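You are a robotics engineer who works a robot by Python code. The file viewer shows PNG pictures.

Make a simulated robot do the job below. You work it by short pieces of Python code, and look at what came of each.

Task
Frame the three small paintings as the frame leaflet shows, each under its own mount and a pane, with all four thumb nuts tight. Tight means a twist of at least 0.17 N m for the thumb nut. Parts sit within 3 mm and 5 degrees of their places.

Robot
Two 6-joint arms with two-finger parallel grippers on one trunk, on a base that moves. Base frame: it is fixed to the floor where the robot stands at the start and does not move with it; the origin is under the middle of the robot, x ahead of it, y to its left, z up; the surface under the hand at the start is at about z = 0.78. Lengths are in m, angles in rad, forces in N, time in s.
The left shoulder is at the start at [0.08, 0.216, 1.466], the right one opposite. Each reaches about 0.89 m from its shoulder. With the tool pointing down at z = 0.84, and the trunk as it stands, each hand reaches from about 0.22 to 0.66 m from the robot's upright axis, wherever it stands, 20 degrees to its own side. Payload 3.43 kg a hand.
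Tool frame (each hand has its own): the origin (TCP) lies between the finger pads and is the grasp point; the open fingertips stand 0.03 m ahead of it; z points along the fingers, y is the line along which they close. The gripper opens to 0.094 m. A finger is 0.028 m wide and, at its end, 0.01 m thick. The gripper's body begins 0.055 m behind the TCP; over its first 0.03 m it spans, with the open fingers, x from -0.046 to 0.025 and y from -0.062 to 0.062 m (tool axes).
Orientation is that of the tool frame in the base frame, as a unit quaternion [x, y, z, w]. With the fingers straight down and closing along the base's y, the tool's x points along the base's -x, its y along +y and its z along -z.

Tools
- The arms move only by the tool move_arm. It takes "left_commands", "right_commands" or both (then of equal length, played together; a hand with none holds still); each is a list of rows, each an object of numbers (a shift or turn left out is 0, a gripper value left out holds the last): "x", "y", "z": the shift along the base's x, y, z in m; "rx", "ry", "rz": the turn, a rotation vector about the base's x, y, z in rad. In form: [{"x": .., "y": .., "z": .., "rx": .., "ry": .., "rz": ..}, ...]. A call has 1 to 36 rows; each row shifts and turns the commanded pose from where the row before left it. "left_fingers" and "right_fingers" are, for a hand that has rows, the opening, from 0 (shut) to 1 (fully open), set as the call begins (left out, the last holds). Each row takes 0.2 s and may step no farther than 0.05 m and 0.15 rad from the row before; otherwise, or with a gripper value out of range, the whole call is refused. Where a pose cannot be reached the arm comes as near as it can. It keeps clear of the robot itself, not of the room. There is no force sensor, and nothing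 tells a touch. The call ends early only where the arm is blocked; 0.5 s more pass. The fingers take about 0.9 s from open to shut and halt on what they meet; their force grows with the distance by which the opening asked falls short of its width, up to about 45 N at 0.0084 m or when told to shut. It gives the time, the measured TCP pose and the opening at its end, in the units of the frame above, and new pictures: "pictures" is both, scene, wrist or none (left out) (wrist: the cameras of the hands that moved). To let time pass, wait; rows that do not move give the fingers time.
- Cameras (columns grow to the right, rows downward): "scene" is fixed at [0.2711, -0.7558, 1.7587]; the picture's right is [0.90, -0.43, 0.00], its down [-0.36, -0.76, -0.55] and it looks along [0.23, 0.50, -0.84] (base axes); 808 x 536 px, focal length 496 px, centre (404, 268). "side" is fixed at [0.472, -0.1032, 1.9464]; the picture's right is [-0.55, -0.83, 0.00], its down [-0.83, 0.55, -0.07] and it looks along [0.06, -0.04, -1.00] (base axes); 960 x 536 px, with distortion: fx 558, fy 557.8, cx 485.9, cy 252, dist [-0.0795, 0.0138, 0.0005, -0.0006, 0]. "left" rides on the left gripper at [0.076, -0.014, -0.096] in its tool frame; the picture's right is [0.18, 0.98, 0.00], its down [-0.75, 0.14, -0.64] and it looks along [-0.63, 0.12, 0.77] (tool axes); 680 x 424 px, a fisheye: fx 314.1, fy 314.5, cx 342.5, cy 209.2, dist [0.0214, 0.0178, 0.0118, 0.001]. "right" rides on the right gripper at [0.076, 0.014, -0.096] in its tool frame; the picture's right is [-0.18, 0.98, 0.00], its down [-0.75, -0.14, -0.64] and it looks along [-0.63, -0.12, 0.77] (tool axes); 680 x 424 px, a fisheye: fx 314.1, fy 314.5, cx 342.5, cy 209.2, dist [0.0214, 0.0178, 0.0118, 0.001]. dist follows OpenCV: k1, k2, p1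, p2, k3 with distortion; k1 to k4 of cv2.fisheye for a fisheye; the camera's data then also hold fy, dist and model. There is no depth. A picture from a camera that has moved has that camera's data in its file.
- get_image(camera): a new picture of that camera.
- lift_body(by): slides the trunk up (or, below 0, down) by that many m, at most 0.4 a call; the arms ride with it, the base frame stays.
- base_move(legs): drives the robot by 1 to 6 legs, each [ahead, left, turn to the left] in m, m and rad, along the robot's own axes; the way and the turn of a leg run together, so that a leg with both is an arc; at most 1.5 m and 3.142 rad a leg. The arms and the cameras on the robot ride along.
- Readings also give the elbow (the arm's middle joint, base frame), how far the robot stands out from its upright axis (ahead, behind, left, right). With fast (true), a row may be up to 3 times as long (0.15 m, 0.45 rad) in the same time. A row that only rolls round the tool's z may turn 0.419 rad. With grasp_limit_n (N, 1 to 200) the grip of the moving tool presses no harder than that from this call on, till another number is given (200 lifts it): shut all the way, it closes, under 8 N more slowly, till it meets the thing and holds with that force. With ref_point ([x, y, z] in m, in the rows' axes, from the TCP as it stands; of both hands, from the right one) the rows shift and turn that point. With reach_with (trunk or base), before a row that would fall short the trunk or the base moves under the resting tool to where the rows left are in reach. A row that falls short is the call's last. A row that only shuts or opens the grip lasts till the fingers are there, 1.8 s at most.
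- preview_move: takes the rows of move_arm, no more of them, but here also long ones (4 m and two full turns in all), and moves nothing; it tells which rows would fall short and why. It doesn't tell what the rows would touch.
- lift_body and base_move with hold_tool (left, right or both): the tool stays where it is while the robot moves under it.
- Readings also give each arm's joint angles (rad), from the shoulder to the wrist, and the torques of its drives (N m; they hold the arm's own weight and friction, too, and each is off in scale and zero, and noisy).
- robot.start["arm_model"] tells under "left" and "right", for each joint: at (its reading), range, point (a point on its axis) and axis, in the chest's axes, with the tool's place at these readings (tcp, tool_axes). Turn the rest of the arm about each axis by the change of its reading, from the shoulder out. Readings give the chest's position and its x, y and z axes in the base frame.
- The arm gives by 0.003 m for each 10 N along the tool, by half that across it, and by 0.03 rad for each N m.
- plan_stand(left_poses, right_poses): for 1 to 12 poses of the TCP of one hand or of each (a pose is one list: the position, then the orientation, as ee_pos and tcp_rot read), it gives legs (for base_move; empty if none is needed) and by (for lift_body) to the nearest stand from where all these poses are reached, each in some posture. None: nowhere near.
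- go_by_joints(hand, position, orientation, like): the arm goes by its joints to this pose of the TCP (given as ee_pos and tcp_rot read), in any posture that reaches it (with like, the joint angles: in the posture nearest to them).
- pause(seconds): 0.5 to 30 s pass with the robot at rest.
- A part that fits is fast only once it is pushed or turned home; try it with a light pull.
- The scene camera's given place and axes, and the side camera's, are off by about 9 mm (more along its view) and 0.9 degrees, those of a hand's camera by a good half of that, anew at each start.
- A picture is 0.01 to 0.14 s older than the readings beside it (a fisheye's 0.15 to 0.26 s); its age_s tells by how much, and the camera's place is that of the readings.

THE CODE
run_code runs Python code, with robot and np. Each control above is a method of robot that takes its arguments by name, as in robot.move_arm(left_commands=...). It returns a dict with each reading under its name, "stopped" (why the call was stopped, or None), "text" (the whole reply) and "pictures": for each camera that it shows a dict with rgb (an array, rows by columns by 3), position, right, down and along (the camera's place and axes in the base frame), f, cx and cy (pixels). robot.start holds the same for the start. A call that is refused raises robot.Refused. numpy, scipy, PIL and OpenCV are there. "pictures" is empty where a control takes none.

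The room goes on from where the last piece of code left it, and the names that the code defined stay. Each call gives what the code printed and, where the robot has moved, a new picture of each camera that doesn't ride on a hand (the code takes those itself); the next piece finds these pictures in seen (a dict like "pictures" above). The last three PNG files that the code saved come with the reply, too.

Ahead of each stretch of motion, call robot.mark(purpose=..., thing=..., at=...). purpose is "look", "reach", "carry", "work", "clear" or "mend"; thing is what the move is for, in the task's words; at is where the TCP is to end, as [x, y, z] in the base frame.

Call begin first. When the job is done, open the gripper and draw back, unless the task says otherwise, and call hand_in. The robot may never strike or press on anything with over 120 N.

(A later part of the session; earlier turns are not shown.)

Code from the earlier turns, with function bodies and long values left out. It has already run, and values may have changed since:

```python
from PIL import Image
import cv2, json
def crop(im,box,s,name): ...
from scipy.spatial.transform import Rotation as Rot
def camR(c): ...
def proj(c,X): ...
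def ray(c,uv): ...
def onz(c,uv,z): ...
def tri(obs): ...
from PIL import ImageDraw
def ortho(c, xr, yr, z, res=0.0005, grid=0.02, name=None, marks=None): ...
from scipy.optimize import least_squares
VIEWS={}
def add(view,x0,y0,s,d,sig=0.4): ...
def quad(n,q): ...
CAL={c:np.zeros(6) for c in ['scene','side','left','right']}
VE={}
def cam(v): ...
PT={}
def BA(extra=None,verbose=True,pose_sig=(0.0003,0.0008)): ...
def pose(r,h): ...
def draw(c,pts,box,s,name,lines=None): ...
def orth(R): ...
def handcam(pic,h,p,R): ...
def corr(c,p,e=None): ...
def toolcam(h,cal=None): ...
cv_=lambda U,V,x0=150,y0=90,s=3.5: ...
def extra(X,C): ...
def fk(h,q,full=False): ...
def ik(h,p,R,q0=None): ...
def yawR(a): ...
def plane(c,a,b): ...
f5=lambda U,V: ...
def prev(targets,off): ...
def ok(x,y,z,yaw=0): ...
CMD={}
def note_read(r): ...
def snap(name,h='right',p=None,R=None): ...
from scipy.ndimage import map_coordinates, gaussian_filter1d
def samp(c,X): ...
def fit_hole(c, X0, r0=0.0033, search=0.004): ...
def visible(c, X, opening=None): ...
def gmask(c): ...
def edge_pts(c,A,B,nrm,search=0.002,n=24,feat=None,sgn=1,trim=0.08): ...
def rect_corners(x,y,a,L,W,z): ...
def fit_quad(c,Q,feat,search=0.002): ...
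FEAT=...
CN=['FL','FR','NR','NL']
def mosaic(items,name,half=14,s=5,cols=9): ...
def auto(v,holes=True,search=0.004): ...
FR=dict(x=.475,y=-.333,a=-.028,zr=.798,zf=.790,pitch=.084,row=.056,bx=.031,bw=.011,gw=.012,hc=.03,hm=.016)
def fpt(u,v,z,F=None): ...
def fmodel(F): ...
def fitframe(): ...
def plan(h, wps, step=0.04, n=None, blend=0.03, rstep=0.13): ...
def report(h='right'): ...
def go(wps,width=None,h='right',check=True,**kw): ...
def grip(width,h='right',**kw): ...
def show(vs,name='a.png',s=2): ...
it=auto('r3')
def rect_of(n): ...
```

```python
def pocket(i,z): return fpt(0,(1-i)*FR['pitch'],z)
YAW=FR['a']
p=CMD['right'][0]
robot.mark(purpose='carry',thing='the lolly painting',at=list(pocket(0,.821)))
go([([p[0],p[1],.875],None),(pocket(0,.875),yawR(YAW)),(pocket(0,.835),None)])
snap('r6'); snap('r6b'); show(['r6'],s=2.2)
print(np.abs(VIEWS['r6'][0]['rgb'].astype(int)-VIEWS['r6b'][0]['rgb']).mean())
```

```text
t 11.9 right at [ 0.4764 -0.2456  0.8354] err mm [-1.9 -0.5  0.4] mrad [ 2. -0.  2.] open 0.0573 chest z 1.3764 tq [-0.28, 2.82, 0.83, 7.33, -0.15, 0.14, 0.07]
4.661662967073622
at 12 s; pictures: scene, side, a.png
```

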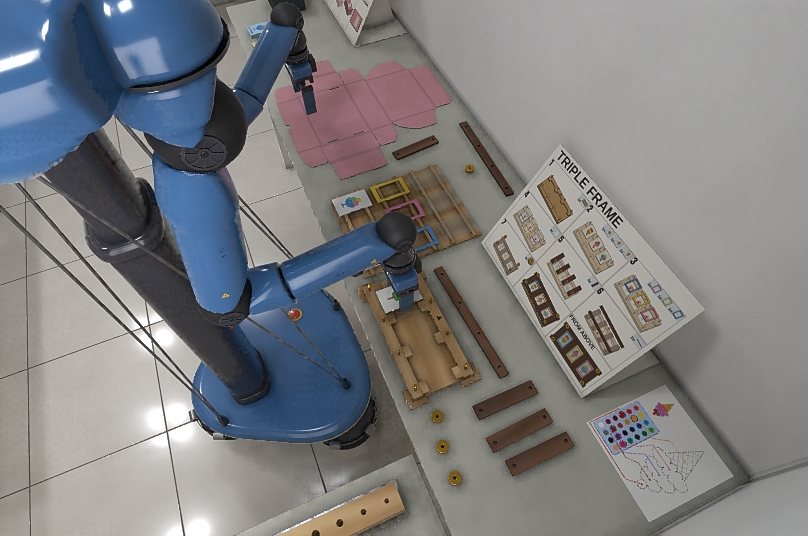

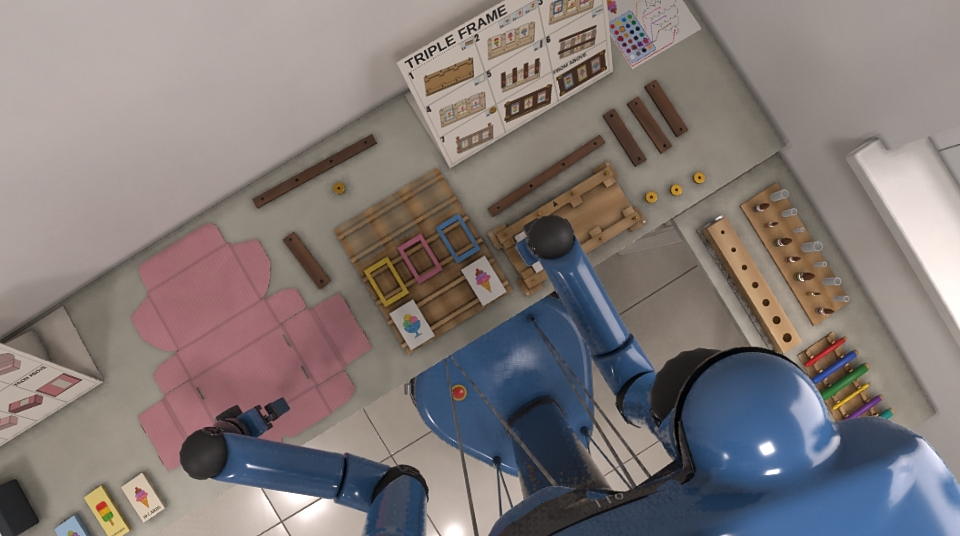

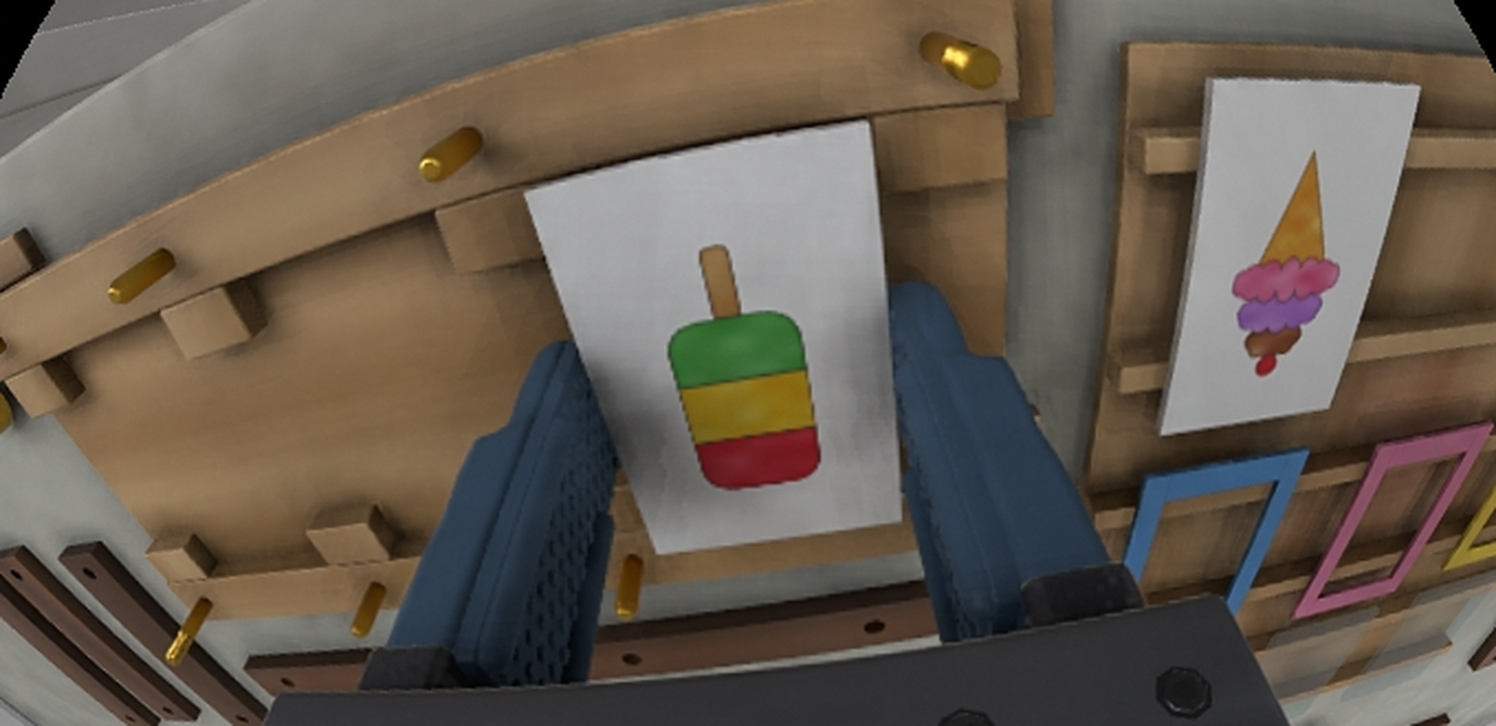

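```python
snap('r6c'); snap('r6d')
def gray(v): return cv2.cvtColor(VIEWS[v][0]['rgb'],cv2.COLOR_RGB2GRAY).astype(np.float32)
for a,b in(('r6','r6b'),('r6b','r6c'),('r6c','r6d')):
    print(a,b,np.abs(gray(a)-gray(b)).mean(),[np.round(cv2.phaseCorrelate(gray(a)[y:y+128,x:x+128],gray(b)[y:y+128,x:x+128],cv2.createHanningWindow((128,128),cv2.CV_32F))[0],2) for x,y in((130,20),(520,60),(270,110))],VIEWS[b][0]['age_s'],VIEWS[b][0]['raw'][2])
c=cam('r6d'); M=fmodel(FR)
draw(c,list(M.values()),(0,0,340,320),4,'a.png'); draw(c,list(M.values())+[PT['cone'+k] for k in CN],(340,0,680,320),4,'b.png')
```

```text
r6 r6b 4.7212124 [array([-0.02,  0.02]), array([ 0.03, -0.03]), array([-0.02,  0.  ])] 0.2 [ 0.4773 -0.2471  0.8349]
r6b r6c 7.138544 [array([-0.01, -0.01]), array([ 0.02, -0.01]), array([-0.04,  0.02])] 0.2 [ 0.4773 -0.2471  0.8349]
r6c r6d 0.7702067 [array([ 0.01, -0.  ]), array([-0.02, -0.  ]), array([ 0.04, -0.  ])] 0.2 [ 0.4773 -0.2471  0.8349]
at 12 s; pictures: a.png, b.png
```

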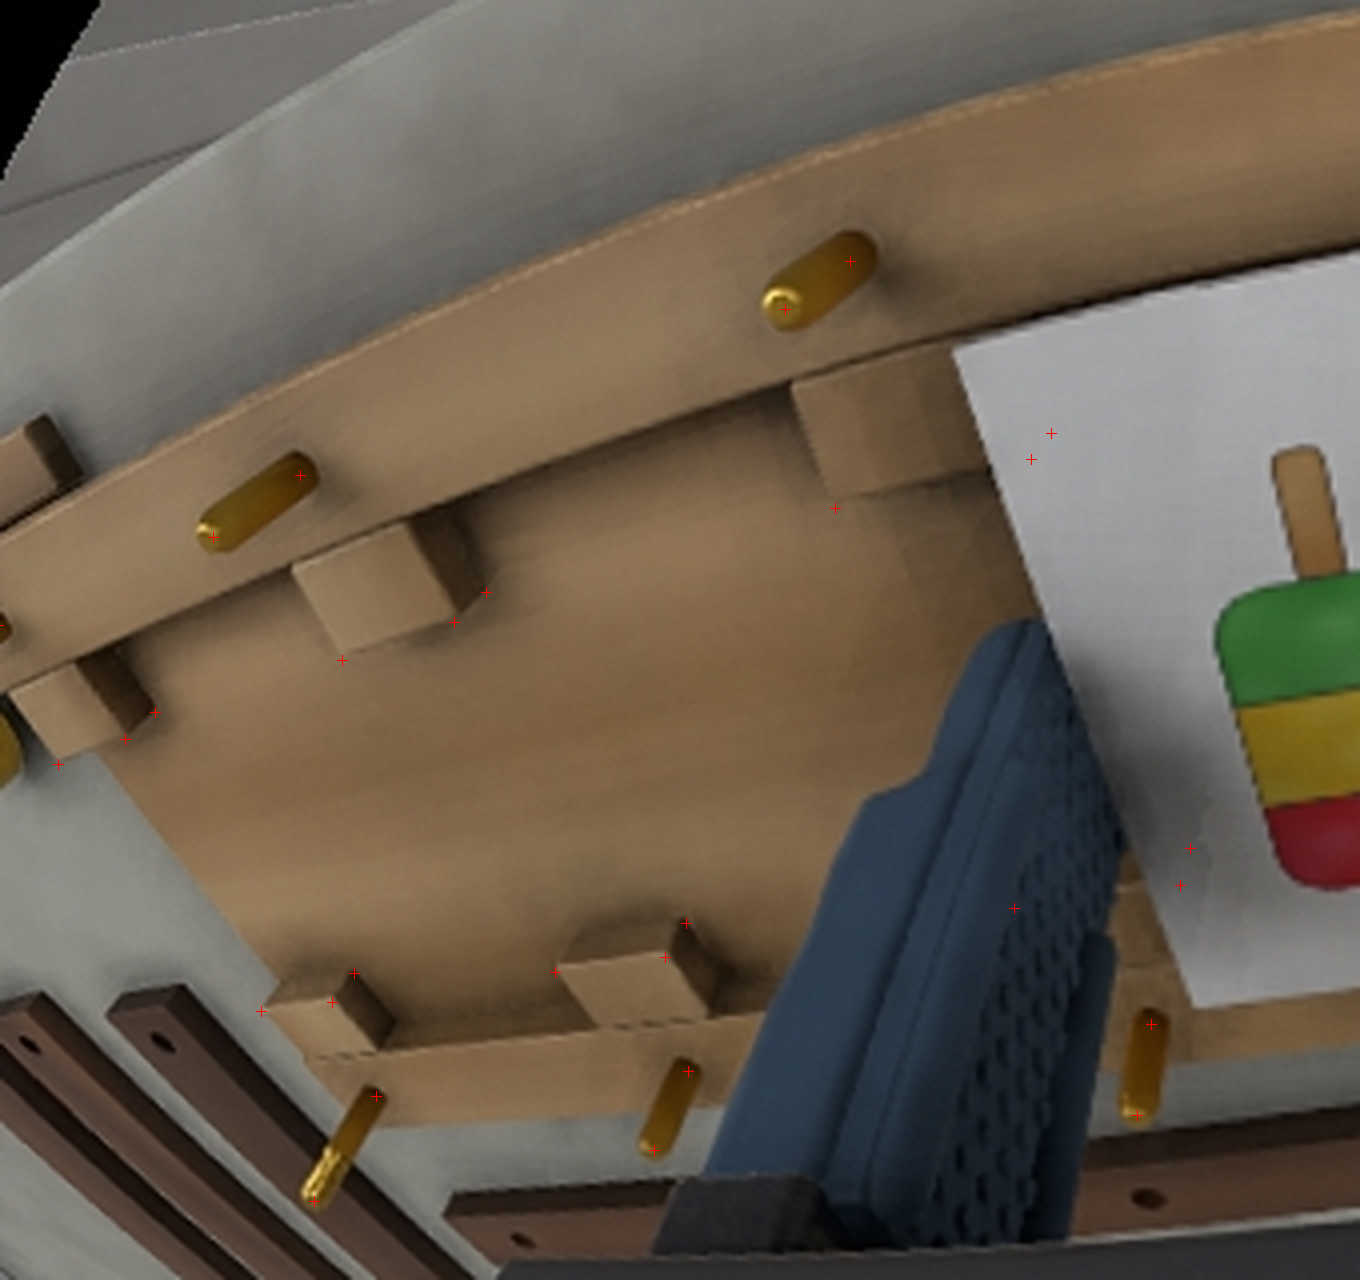

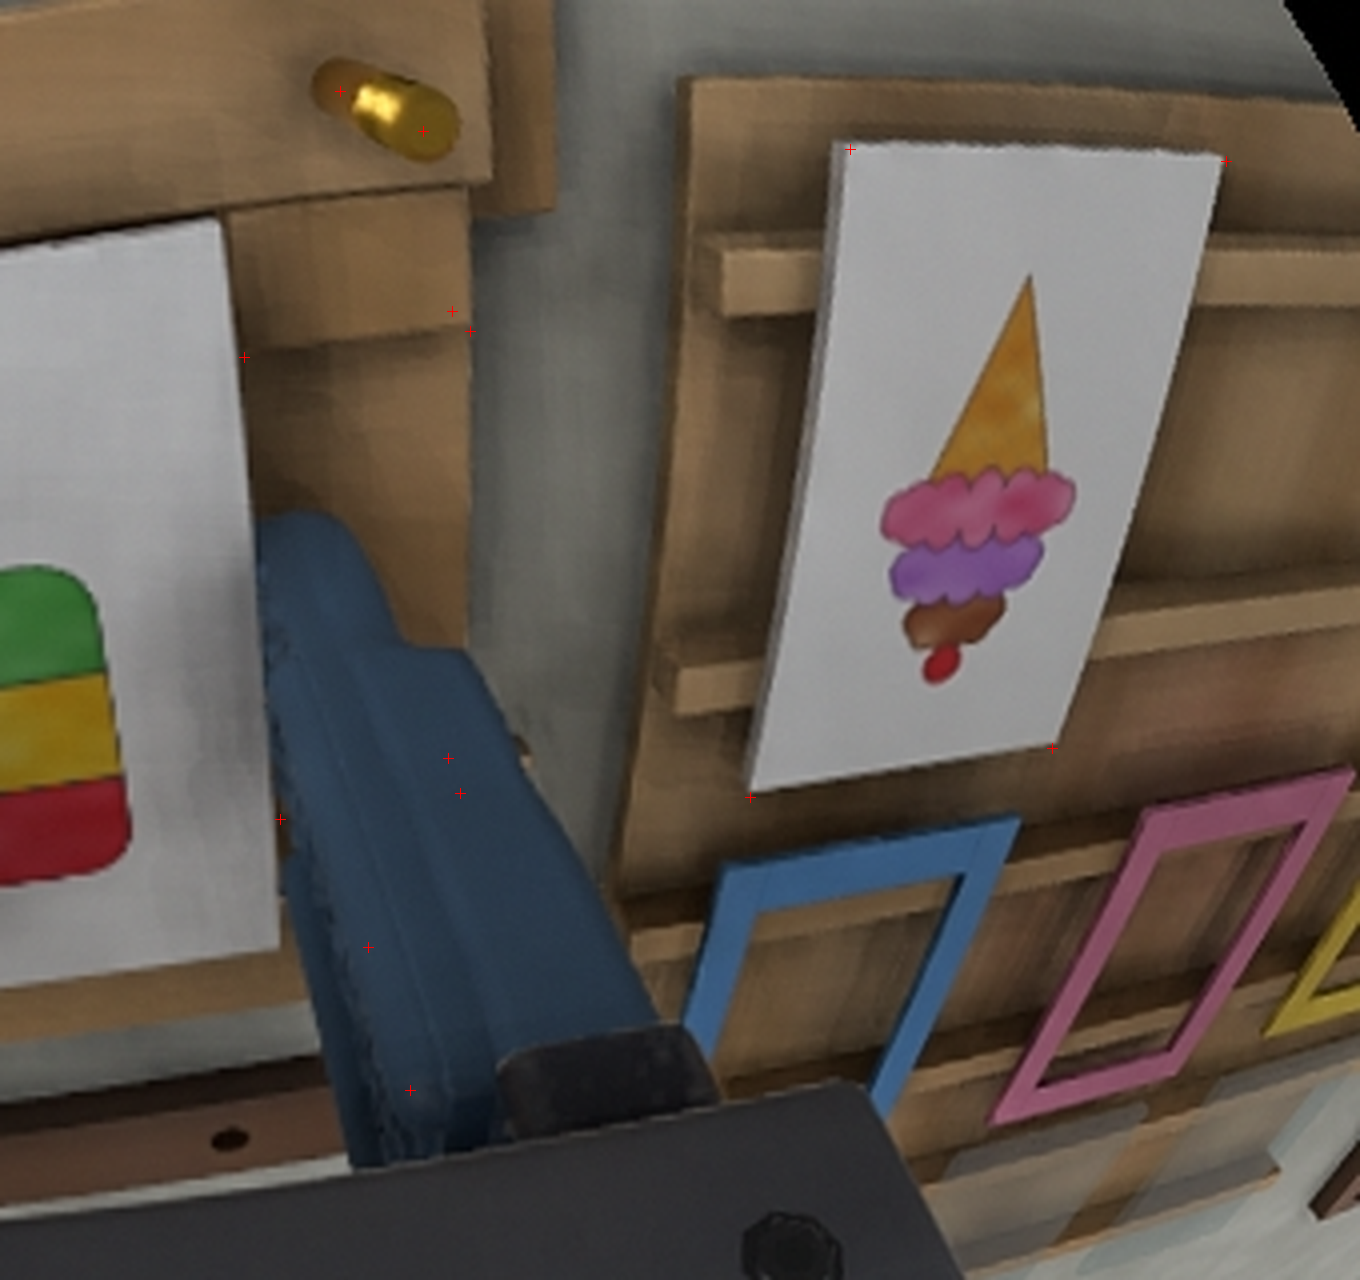

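```python
PINR=0.0025
def pinxy(n,i): return fpt((1 if n=='f' else -1)*FR['row'],(1.5-i)*FR['pitch'],0)
def brass(c):
    if '_br' not in c:
        im=c['rgb'].astype(np.float32); c['_br']=(im[...,0]-im[...,2])/(im[...,0]+im[...,2]+12)
    return c['_br']
ZLOW={}   # pin -> height of the surface it now stands out of
def pin_model(c):
    out=[]
    for n in 'fn':
        for i in range(4):
            if ZLOW.get((n,i),0) is None: continue
            b=pinxy(n,i); z0=ZLOW.get((n,i),FR['zr']); z1=FR['zr']+(FR['hc'] if i in(0,3) else FR['hm'])-.0012
            d=c['position'][:2]-b[:2]; D=np.linalg.norm(d); a0=np.arctan2(d[1],d[0]); da=np.arccos(min(PINR/D,1))
            if z1-z0<.003: continue
            e=lambda a:np.array([np.cos(a),np.sin(a),0])
            for s in(1,-1):
                for z in np.arange(z0+.001,z1-.0005,.0015): out.append((n+str(i),b+PINR*e(a0+s*da)+[0,0,z],np.array([0,0,1.]),e(a0+s*da),1))
            for a in np.linspace(-1.1,1.1,7):
                out.append((n+str(i),b+PINR*e(a0+a)+[0,0,z0],e(a0+a+np.pi/2),e(a0+a),.7))
                out.append((n+str(i),b+PINR*e(a0+np.pi+a)+[0,0,z1],e(a0+a+np.pi/2),e(a0+np.pi+a),.35))
    return out
def locate(v,hide=None,name=None,sig=(0.0008,0.003),rng=(5,3,2),box=(0,0,680,330),s=2.2):
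    c0=corr(VIEWS[v][0],CAL[VIEWS[v][1]]); gmask(c0); B=brass(c0); e=np.zeros(6)
    for it,rg_ in enumerate(rng):
        c=corr(c0,np.zeros(6),e); M=pin_model(c)
        X=np.array([m[1] for m in M]); uv=proj(c,X); tg=proj(c,X+1e-4*np.array([m[2] for m in M]))-uv; ou=proj(c,X+1e-4*np.array([m[3] for m in M]))-uv
        N=np.c_[tg[:,1],-tg[:,0]]; N/=np.linalg.norm(N,axis=1,keepdims=True); N*=np.sign((N*ou).sum(1))[:,None]
        t=np.arange(-rg_,rg_+.01,.1); Q=uv[:,None]+N[:,None]*t[None,:,None]
        f=map_coordinates(B,[Q[...,1],Q[...,0]],order=1,mode='nearest'); g=-gaussian_filter1d(f,6,axis=1,order=1)*10
        j=g.argmax(1); w=g.max(1); E=Q[np.arange(len(Q)),j]
        okk=visible(c,X)&(j>0)&(j<len(t)-1)&(w>.05)
        if hide is not None: okk&=np.array([cv2.pointPolygonTest(hide,tuple(map(float,u)),True)<-3 for u in uv])
        W=np.array([m[4] for m in M])[okk]; Xo,No,Eo=X[okk],N[okk],E[okk]
        def res(x):
            d=(((proj(corr(c0,np.zeros(6),x[:6]),Xo)-Eo)*No).sum(1)+x[6])*W/.5
            return np.r_[np.sign(d)*np.sqrt(2*(np.sqrt(1+d*d)-1)),x[:6]/np.repeat(sig,3),x[6]/.7]
        so=least_squares(res,np.r_[e,0],x_scale=[.001]*6+[1]); e=so.x[:6]
    VE[v]=e; c=cam(v); cov=np.linalg.inv(so.jac.T@so.jac)
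    d=((proj(c,Xo)-Eo)*No).sum(1)+so.x[6]
    tp,tR=c['tool']; cm=VIEWS[v][0]['raw'][4]
    print(v,'pins',sorted({m[0] for m,o in zip(M,okk) if o}),'n',okk.sum(),'mad px %.2f bias %.2f'%(np.median(np.abs(d)),so.x[6]),'| tool-cmd mm',np.round((tp-cm[0])*1e3,2),'mrad',np.round((tR*cm[1].inv()).as_rotvec()*1e3,1),'sd',np.round(np.sqrt(np.diag(cov))[:6]*1e3,2))
    if name:
        I=Image.fromarray(c['rgb']).crop(box); I=I.resize((int(I.width*s),int(I.height*s)),Image.LANCZOS); dr=ImageDraw.Draw(I)
        for u in (proj(c,Xo)-box[:2]+.5)*s-.5: dr.ellipse([u[0]-1,u[1]-1,u[0]+1,u[1]+1],fill=(0,255,0))
        if hide is not None: dr.polygon([tuple(q) for q in (hide-np.array(box[:2])+.5)*s-.5],outline='red')
        I.save(name)
    return c
def outline(c,Q):
    Q=np.array(Q); return proj(c,np.concatenate([np.linspace(a,b,10,endpoint=False) for a,b in zip(Q,np.roll(Q,-1,0))])).astype(np.float32)
def held_rect(v,feat,ztop,L=.088,W=.058,search=.0025,sgn=1):
    # pose of a held card in the tool frame: x, y, z of its top's middle, yaw, pitch
    c=dict(VIEWS[v][0]); c=corr(handcam(c,'right',np.zeros(3),Rot.identity()),CAL['right']); gmask(c)
    x=np.array([0,0,ztop,0,0.])
    def corners(x): return Rot.from_euler('yz',[x[4],x[3]]).apply(rect_corners(0,0,0,L,W,0))+x[:3]
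    for srch in(search,.0012):
        Q=corners(x); ob=[]
        for i in range(4):
            A,B=Q[i],Q[(i+1)%4]; nr=np.cross(B-A,[0,0,1]); nr/=np.linalg.norm(nr); nr*=np.sign(nr@(A-Q.mean(0)))
            E,w=edge_pts(c,A,B,nr,srch,n=30,feat=feat,sgn=sgn,trim=.04)
            if len(E): ob.append((i,ray(c,proj(c,E))))
        def res(x):
            Q=corners(x); r=[]
            for i,D in ob:
                n=np.cross(Q[i]-c['position'],Q[(i+1)%4]-c['position']); r.append(D@n/np.linalg.norm(n)*314/.4)
            r=np.concatenate(r); return np.r_[np.sign(r)*np.sqrt(2*(np.sqrt(1+r*r)-1)),(x[2]-ztop)/.001,x[4]/.02,x[1]/.001,x[3]/.01]
        so=least_squares(res,x,x_scale=.001); x=so.x
    print('held: xyz mm',np.round(x[:3]*1e3,2),'yaw,pitch mrad',np.round(x[3:]*1e3,1),'n',[(i,len(D)) for i,D in ob],'rms %.2f'%np.sqrt(np.mean(so.fun**2)))
    return x,corners(x),outline(c,corners(x))
def tofr(X):
    d=np.asarray(X)-[FR['x'],FR['y'],0]; return Rot.from_rotvec([0,0,-FR['a']]).apply(d)
hx,hq,ho=held_rect('r5',FEAT['lol'],.0255)
hx,hq,ho=held_rect('r6d',FEAT['lol'],.0255)
c=locate('r6d',ho,'a.png')
tp,tR=c['tool']; print(np.round(tofr(tp+tR.apply(hq))*1e3,2))
```

```text
held: xyz mm [ 1.77 -0.17 25.4 ] yaw,pitch mrad [ -4.  -17.1] n [(0, 30), (1, 17), (2, 30), (3, 10)] rms 0.63
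held: xyz mm [ 1.87 -0.14 25.32] yaw,pitch mrad [ -4.  -17.1] n [(0, 30), (1, 18), (2, 30), (3, 9)] rms 0.50
r6d pins ['f1', 'f2', 'f3', 'n0', 'n1', 'n2'] n 228 mad px 0.33 bias 0.30 | tool-cmd mm [-1.13 -1.18  0.37] mrad [3.5 0.5 2.9] sd [0.06 0.07 0.18 1.38 1.52 0.38]
[[-47.17 111.4  809.42]
 [-46.77  53.4  809.22]
 [ 41.21  54.01 810.68]
 [ 40.81 112.01 810.88]]
at 12 s; pictures: a.png
```

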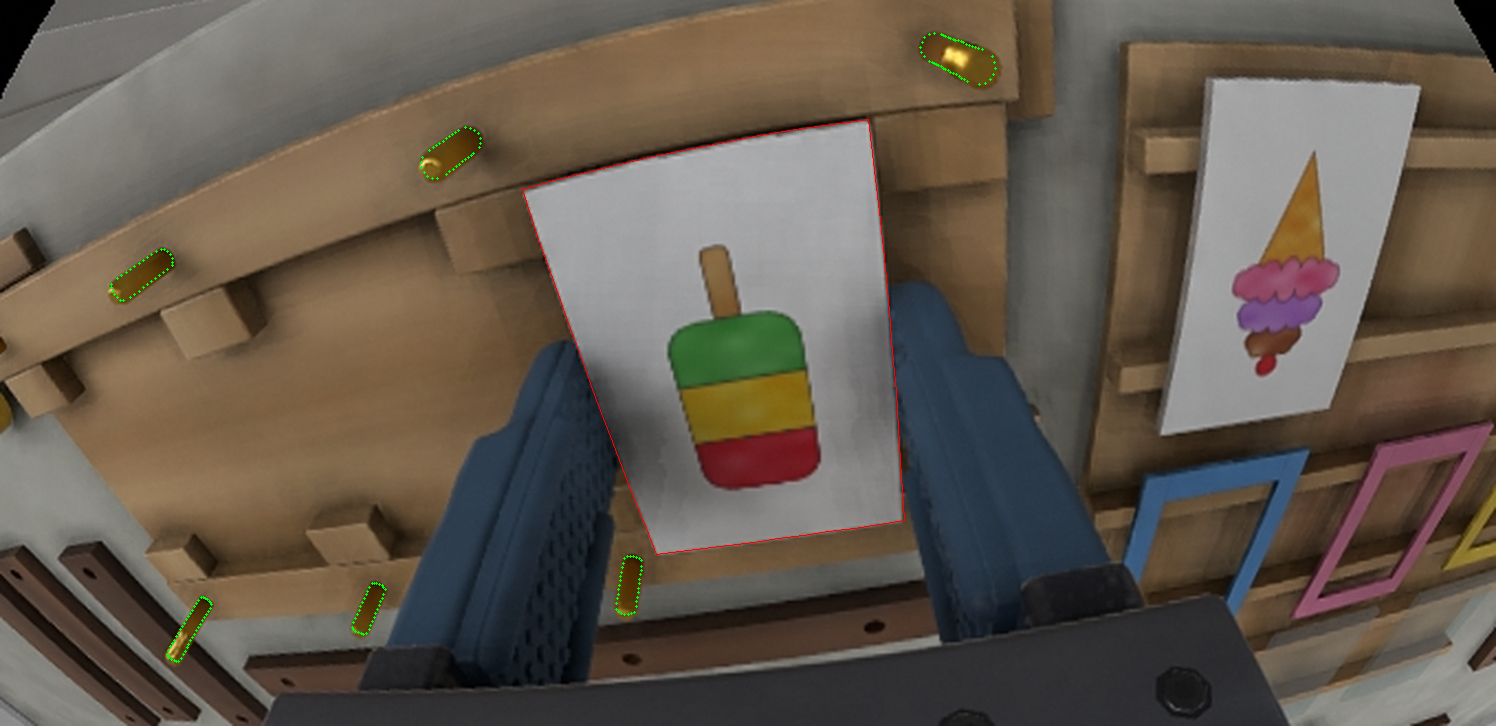

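```python
def held_rect(v,feat,ztop,L=.088,W=.058,search=.0025,sgn=1,th=0.,freeL=.0005,psig=.003,zsig=.001,x0=0.):
    c=dict(VIEWS[v][0]); c=corr(handcam(c,'right',np.zeros(3),Rot.identity()),CAL['right']); gmask(c)
    x=np.array([x0,0,ztop,0,0.,L,W])
    def corners(x): return Rot.from_euler('yz',[x[4],x[3]]).apply(rect_corners(0,0,0,x[5],x[6],0))+x[:3]
    for srch in(search,.0012):
        Q=corners(x); ob=[]
        for i in range(4):
            o=np.array([0,0,th if i==0 else 0]); A,B=Q[i]+o,Q[(i+1)%4]+o; nr=np.cross(B-A,[0,0,1]); nr/=np.linalg.norm(nr); nr*=np.sign(nr@(A-Q.mean(0)))
            E,w=edge_pts(c,A,B,nr,srch,n=30,feat=feat,sgn=sgn,trim=.04)
            if len(E): ob.append((i,ray(c,proj(c,E)),o))
        def res(x):
            Q=corners(x); r=[]
            for i,D,o in ob:
                n=np.cross(Q[i]+o-c['position'],Q[(i+1)%4]+o-c['position']); r.append(D@n/np.linalg.norm(n)*314/.6)
            r=np.concatenate(r); return np.r_[np.sign(r)*np.sqrt(2*(np.sqrt(1+r*r)-1)),(x[2]-ztop)/zsig,x[4]/psig,x[1]/.001,x[3]/.01,(x[5]-L)/freeL,(x[6]-W)/.0001]
        so=least_squares(res,x,x_scale=.001); x=so.x
    print('held: xyz mm',np.round(x[:3]*1e3,2),'yaw,pitch mrad',np.round(x[3:5]*1e3,1),'L,W',np.round(x[5:]*1e3,2),'n',[(o[0],len(o[1])) for o in ob],'rms %.2f'%np.sqrt(np.mean(so.fun**2)))
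    return x,corners(x),outline(c,corners(x))
for th in(0,.003):
    for v in('r4','r6d'): hx,hq,ho=held_rect(v,FEAT['lol'],.0255,th=th,freeL=.003)
    print(np.round(tofr(tp+tR.apply(hq))*1e3,2).tolist())
draw(c,[],(220,30,420,130),7,'a.png',[list(tp+tR.apply(hq))+[tp+tR.apply(hq[0])]])
draw(cam('r4'),[],(220,30,420,130),7,'b.png')
```

```text
held: xyz mm [ 0.99 -0.29 25.88] yaw,pitch mrad [ 2. -1.] L,W [89.48 57.99] n [(0, 30), (1, 30), (2, 30), (3, 30)] rms 0.39
held: xyz mm [ 1.36 -0.26 25.7 ] yaw,pitch mrad [-0.8 -1.3] L,W [89.19 57.99] n [(0, 30), (1, 17), (2, 30), (3, 10)] rms 0.37
[[-47.16, 111.42, 809.75], [-46.95, 53.43, 809.55], [42.24, 53.77, 809.6], [42.02, 111.76, 809.8]]
held: xyz mm [ 0.65 -0.29 25.87] yaw,pitch mrad [ 2.1 -1.2] L,W [88.79 57.99] n [(0, 30), (1, 30), (2, 30), (3, 30)] rms 0.41
held: xyz mm [ 1.01 -0.27 25.71] yaw,pitch mrad [-0.7 -1.1] L,W [88.54 57.99] n [(0, 30), (1, 17), (2, 30), (3, 10)] rms 0.34
[[-46.49, 111.42, 809.74], [-46.28, 53.42, 809.54], [42.26, 53.74, 809.58], [42.05, 111.74, 809.78]]
at 12 s; pictures: a.png, b.png
```

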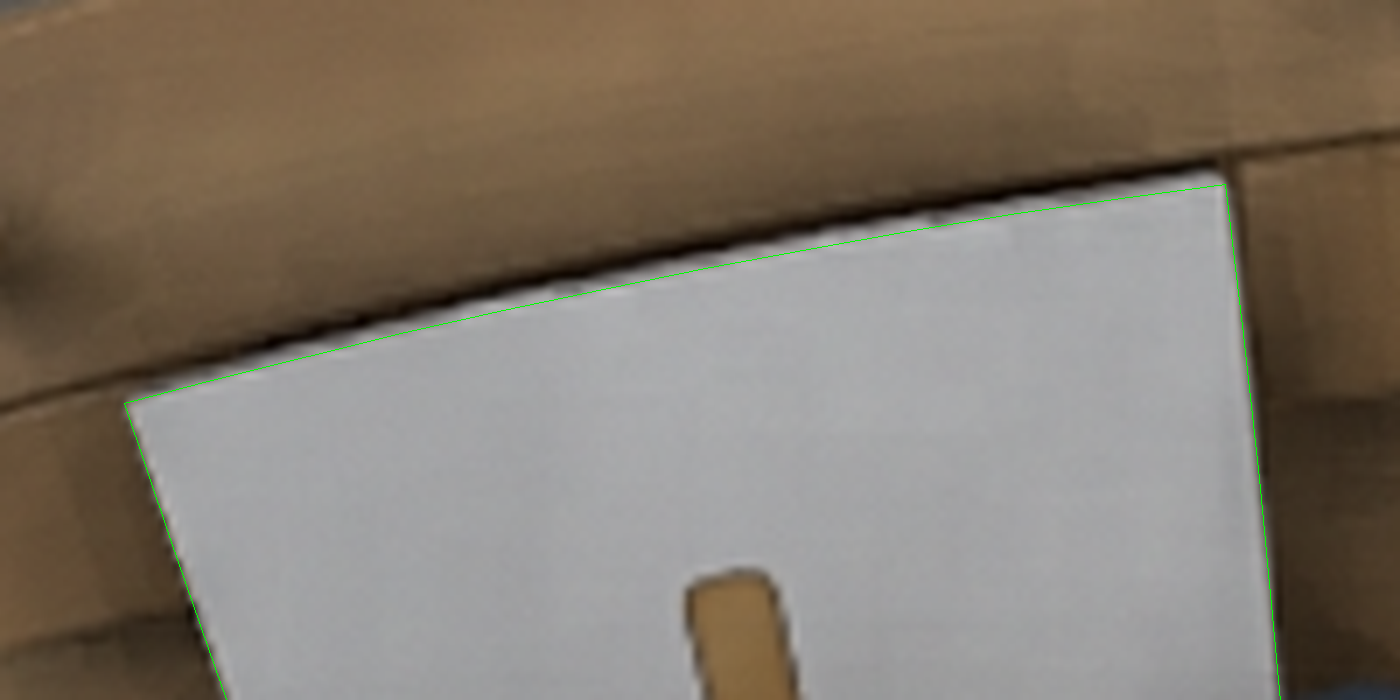

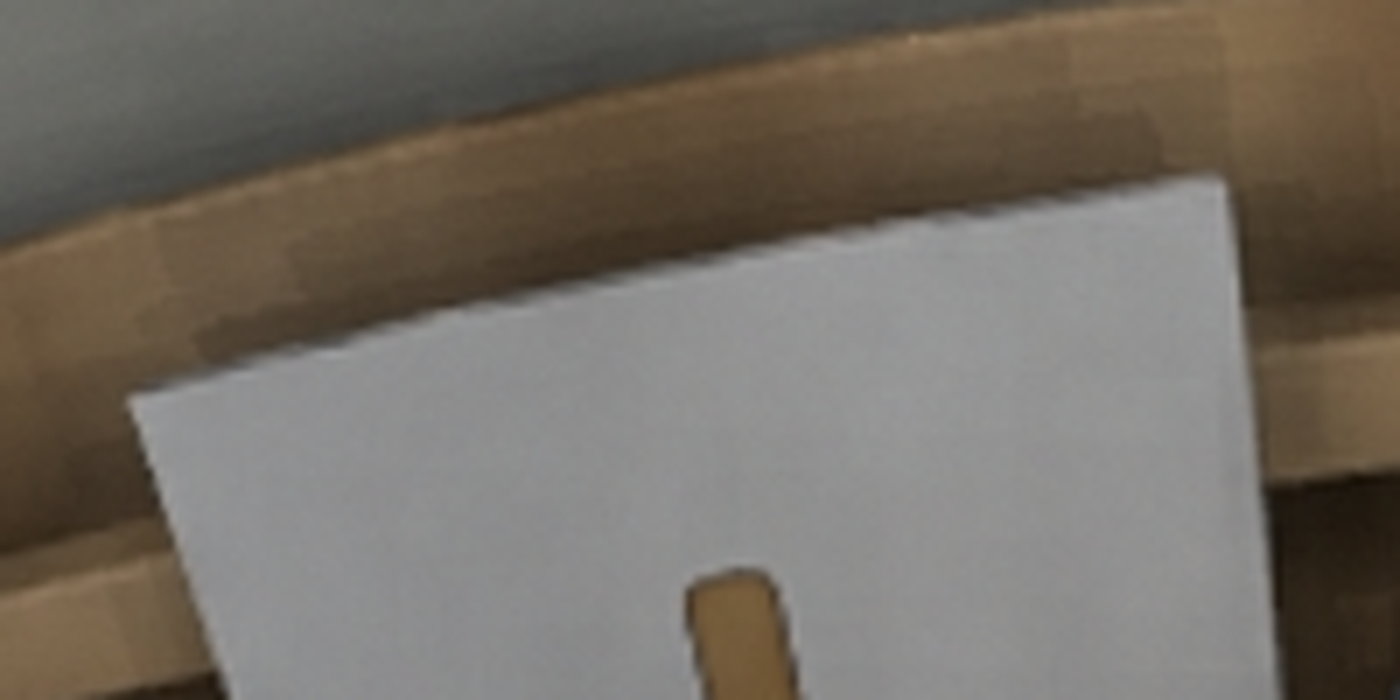

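```python
NV=[10]
def look():
    NV[0]+=1; v='r%d'%NV[0]; robot.get_image(camera='right'); return snap(v)
def shift(du,dv,dz,dyaw=0,**kw):
    p,R=CMD['right']; d=Rot.from_rotvec([0,0,FR['a']]).apply([du,dv,dz])
    return go([(p+d,Rot.from_rotvec([0,0,dyaw])*R)],**kw)
def card_err(v,i,feat,ztop,th,name='a.png',**kw):
    hx,hq,ho=held_rect(v,feat,ztop,th=th,freeL=.002,**kw); c=locate(v,ho,name); tp,tR=c['tool']
    Q=tofr(tp+tR.apply(hq)); C=Q.mean(0); d=(Q[2]+Q[3]-Q[0]-Q[1]); e=np.array([C[0],C[1]-(1-i)*FR['pitch'],C[2],np.arctan2(d[1],d[0])])
    print('card off: u %.2f v %.2f top %.1f yaw %.1f | tip z %.1f'%(*(e*1e3),(tp+tR.apply([0,0,.03]))[2]*1e3)); return e
shift(.0021,.0014,-.0065,-.002,n=2)
v=look(); e=card_err(v,0,FEAT['lol'],.0257,.003)
```

```text
t 12.6 right at [ 0.48   -0.2446  0.8276] err mm [-0.4 -0.9 -0.9] mrad [ 2. -0.  4.] open 0.0573 chest z 1.3763 tq [0.18, 3.5, 0.77, 7.25, 0.0, 0.1, 0.03]
held: xyz mm [ 0.96 -0.29 25.72] yaw,pitch mrad [-0.7 -1.2] L,W [88.47 58.  ] n [(0, 30), (1, 17), (2, 30), (3, 10)] rms 0.41
r11 pins ['f1', 'f2', 'f3', 'n0', 'n1', 'n2'] n 224 mad px 0.33 bias 0.35 | tool-cmd mm [-1.32 -0.91  0.96] mrad [1.1 2.1 4.7] sd [0.05 0.06 0.17 1.32 1.45 0.37]
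card off: u -0.21 v 0.19 top 803.7 yaw 3.4 | tip z 799.5
at 13 s; pictures: scene, side, a.png
```

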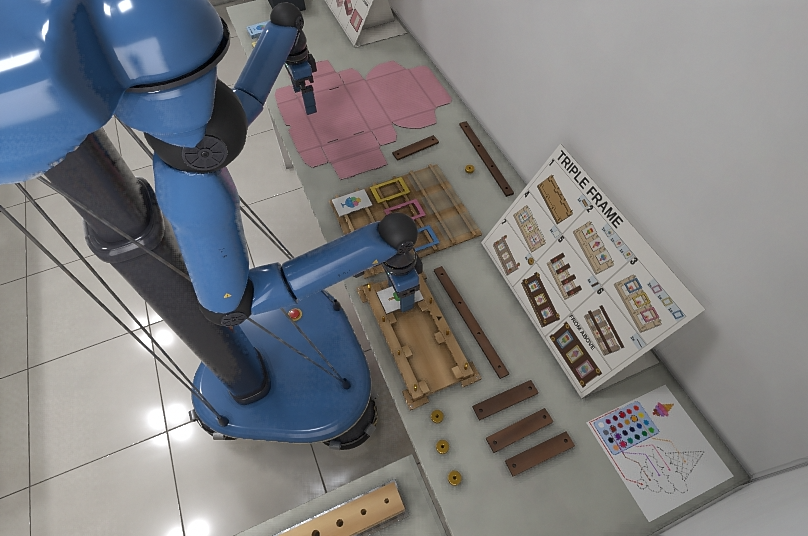

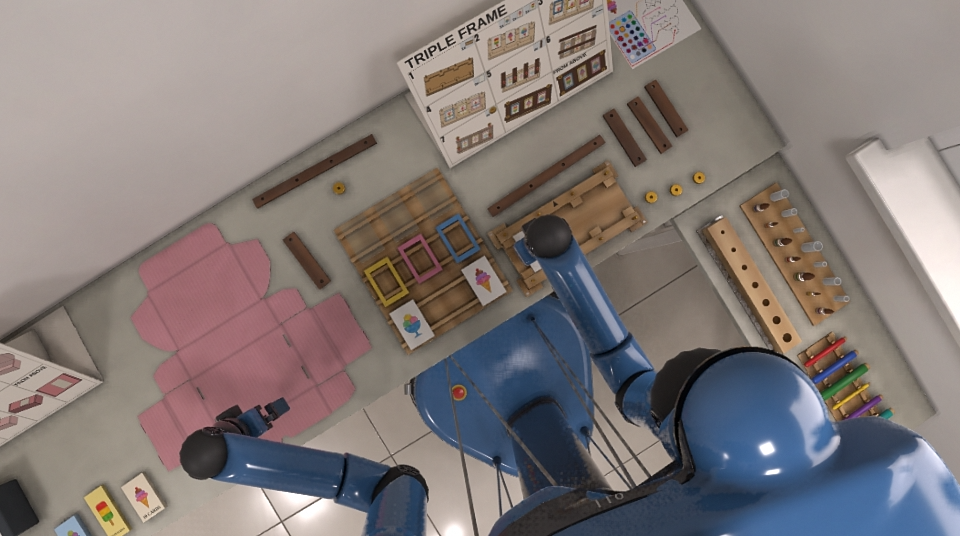

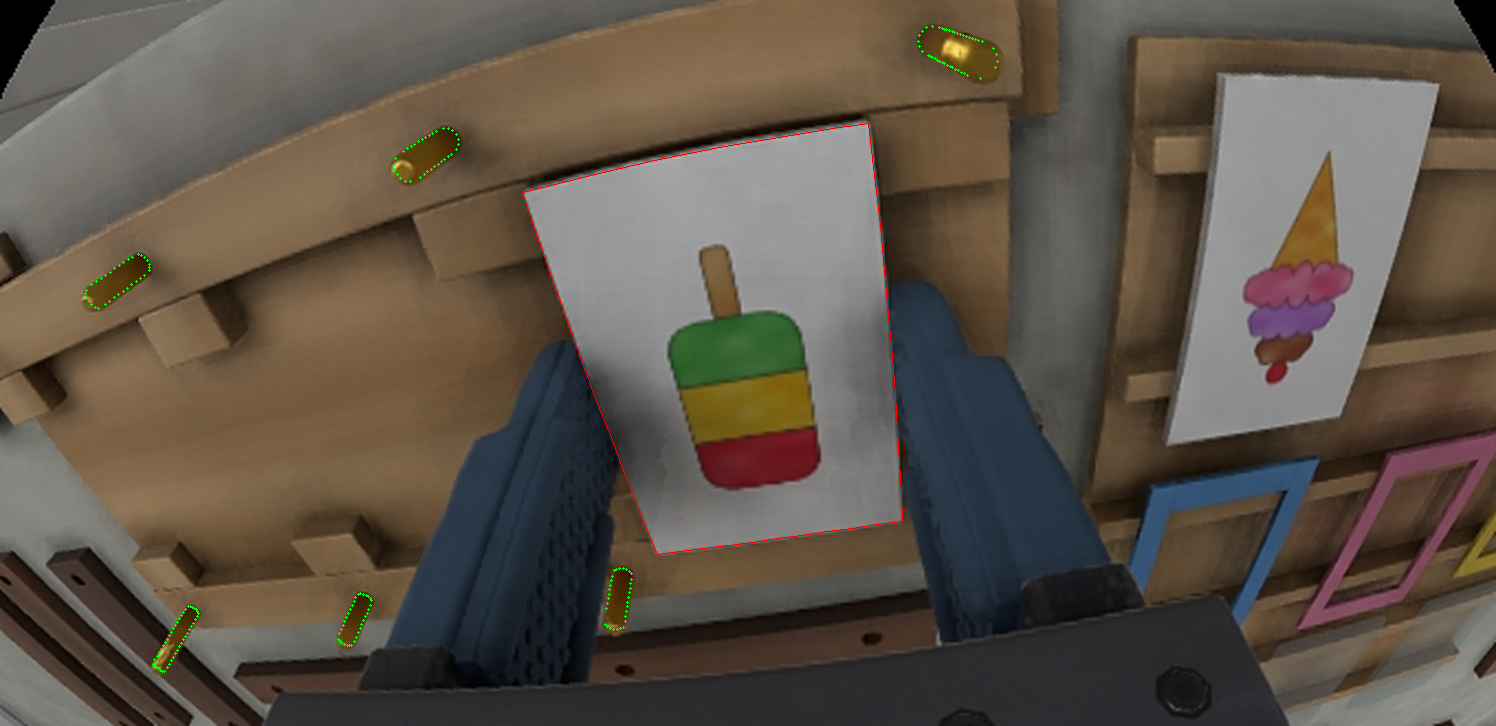

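```python
shift(.0002,-.0002,-.008,-.002,n=2)
v=look(); e=card_err(v,0,FEAT['lol'],.0257,.003,name=None)
if abs(e[2]-.7957)<.0012:
    robot.mark(purpose='clear',thing='the lolly painting',at=list(CMD['right'][0]))
    grip(.068); v2=look(); e=card_err(v2,0,FEAT['lol'],.0272,.003,name=None); show([v,v2])
else: show([v])
```

```text
t 13.3 right at [ 0.4804 -0.2436  0.8221] err mm [-0.2  0.3  1.6] mrad [ -2.2 -14.    4. ] open 0.0573 chest z 1.3759 tq [-0.85, 1.76, 0.71, 4.98, 0.15, -0.39, 0.07]
held: xyz mm [-0.36 -0.46 26.23] yaw,pitch mrad [ 4.8 -6.1] L,W [90.98 57.98] n [(0, 30), (1, 18), (2, 30), (3, 12)] rms 0.67
r12 pins ['f1', 'f2', 'f3', 'n0', 'n1', 'n2'] n 217 mad px 0.34 bias 0.36 | tool-cmd mm [-0.68 -0.68  3.64] mrad [ 1.1 -7.6  6.5] sd [0.04 0.06 0.16 1.28 1.4  0.37]
card off: u 2.20 v 0.08 top 797.9 yaw -2.3 | tip z 794.1
at 13 s; pictures: scene, side, a.png
```

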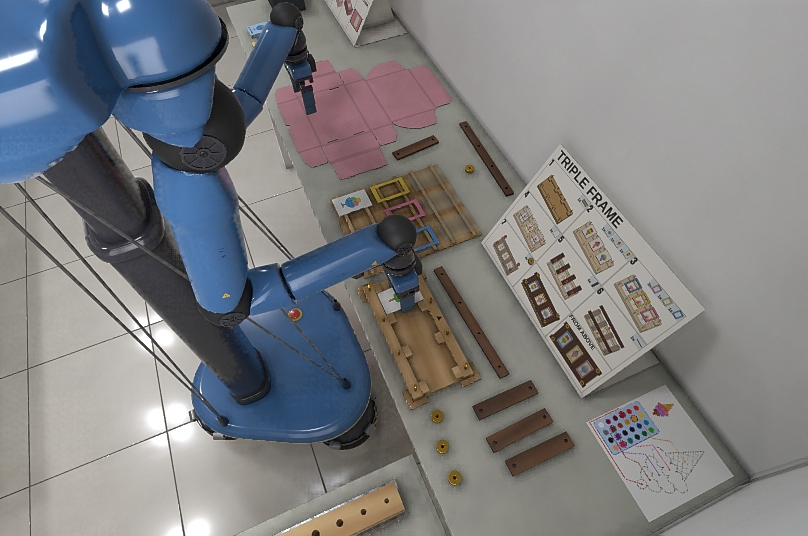

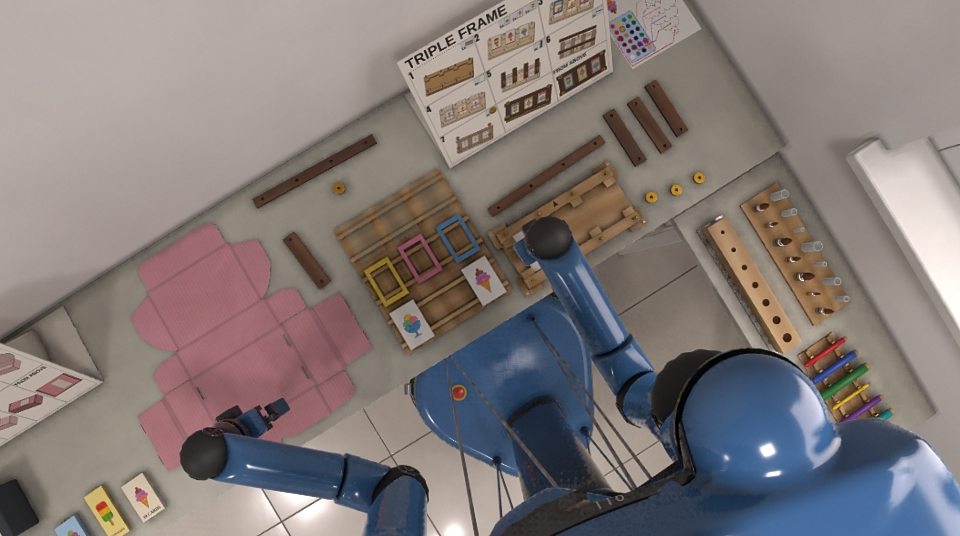

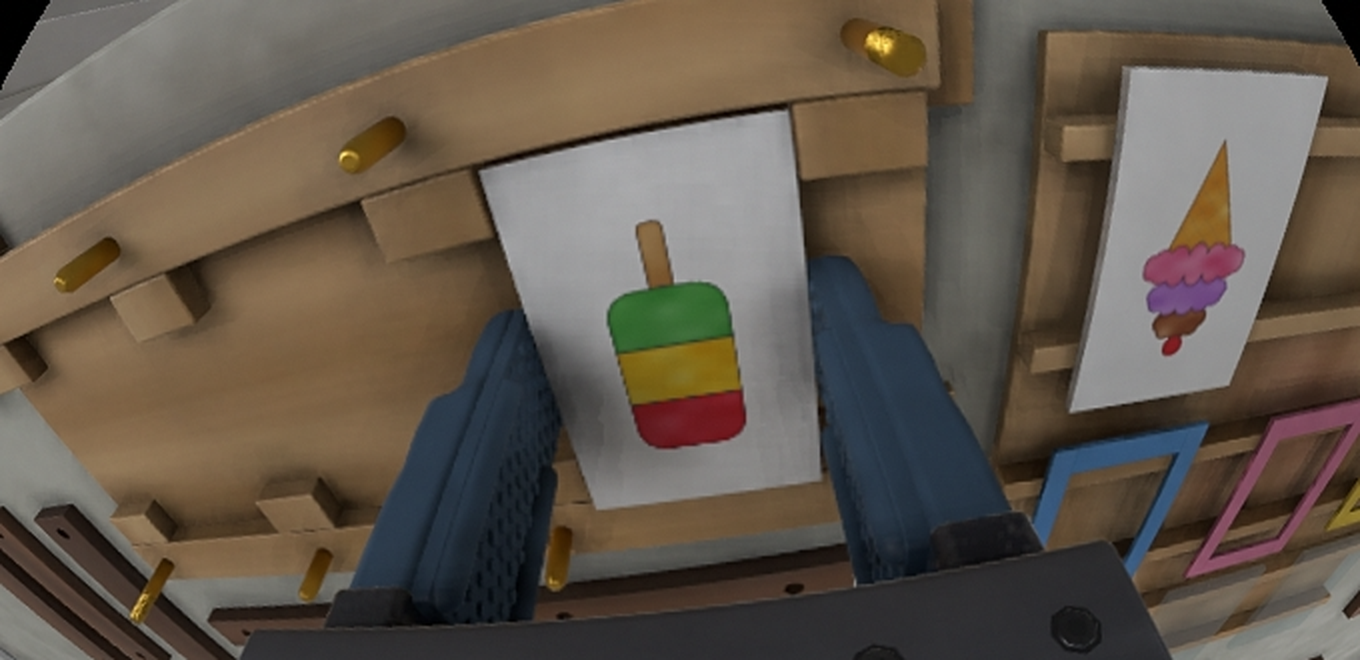

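```python
hx,hq,ho=held_rect(v,FEAT['lol'],.0257,th=.003,freeL=.0001,L=.0885,psig=.1)
c=cam(v); tp,tR=c['tool']; print(np.round(tofr(tp+tR.apply(hq))*1e3,2).tolist())
def fortho(c,ur,vr,z,res=.0001,grid=.005,name='a.png',gain=1.):
    us=np.arange(ur[1],ur[0],-res); vs=np.arange(vr[1],vr[0],-res); U,V=np.meshgrid(us,vs,indexing='ij')
    X=np.moveaxis(fpt(U,V,np.full_like(U,z)),0,-1); uv=proj(c,X).astype(np.float32)
    im=np.clip(cv2.remap(c['rgb'],uv[...,0],uv[...,1],cv2.INTER_CUBIC)*gain,0,255).astype(np.uint8)
    I=Image.fromarray(im); d=ImageDraw.Draw(I,'RGBA')
    for x in np.arange(np.ceil(ur[0]/grid)*grid,ur[1],grid):
        q=(ur[1]-x)/res; d.line([(0,q),(I.width,q)],fill=(0,255,255,50)); d.text((2,q-10),'%.0f'%(x*1e3),fill=(255,0,0,255))
    for y in np.arange(np.ceil(vr[0]/grid)*grid,vr[1],grid):
        q=(vr[1]-y)/res; d.line([(q,0),(q,I.height)],fill=(0,255,255,50)); d.text((q+2,2),'%.0f'%(y*1e3),fill=(255,0,0,255))
    if name: I.save(name)
    return I
fortho(c,(-.07,.07),(.02,.145),FR['zr'],name='a.png')
fortho(cam('r2'),(.02,.07),(.02,.145),FR['zr'],name='b.png',gain=1.5)
crop(VIEWS[v][0]['rgb'],(260,200,440,290),8,'c.png')
```

```text
held: xyz mm [ 0.62 -0.34 25.8 ] yaw,pitch mrad [  0.9 -45.6] L,W [88.49 58.01] n [(0, 30), (1, 17), (2, 30), (3, 11)] rms 0.25
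[[-43.02, 113.11, 796.03], [-42.92, 55.1, 795.95], [45.45, 55.24, 800.65], [45.35, 113.25, 800.73]]
at 13 s; pictures: a.png, b.png, c.png
```

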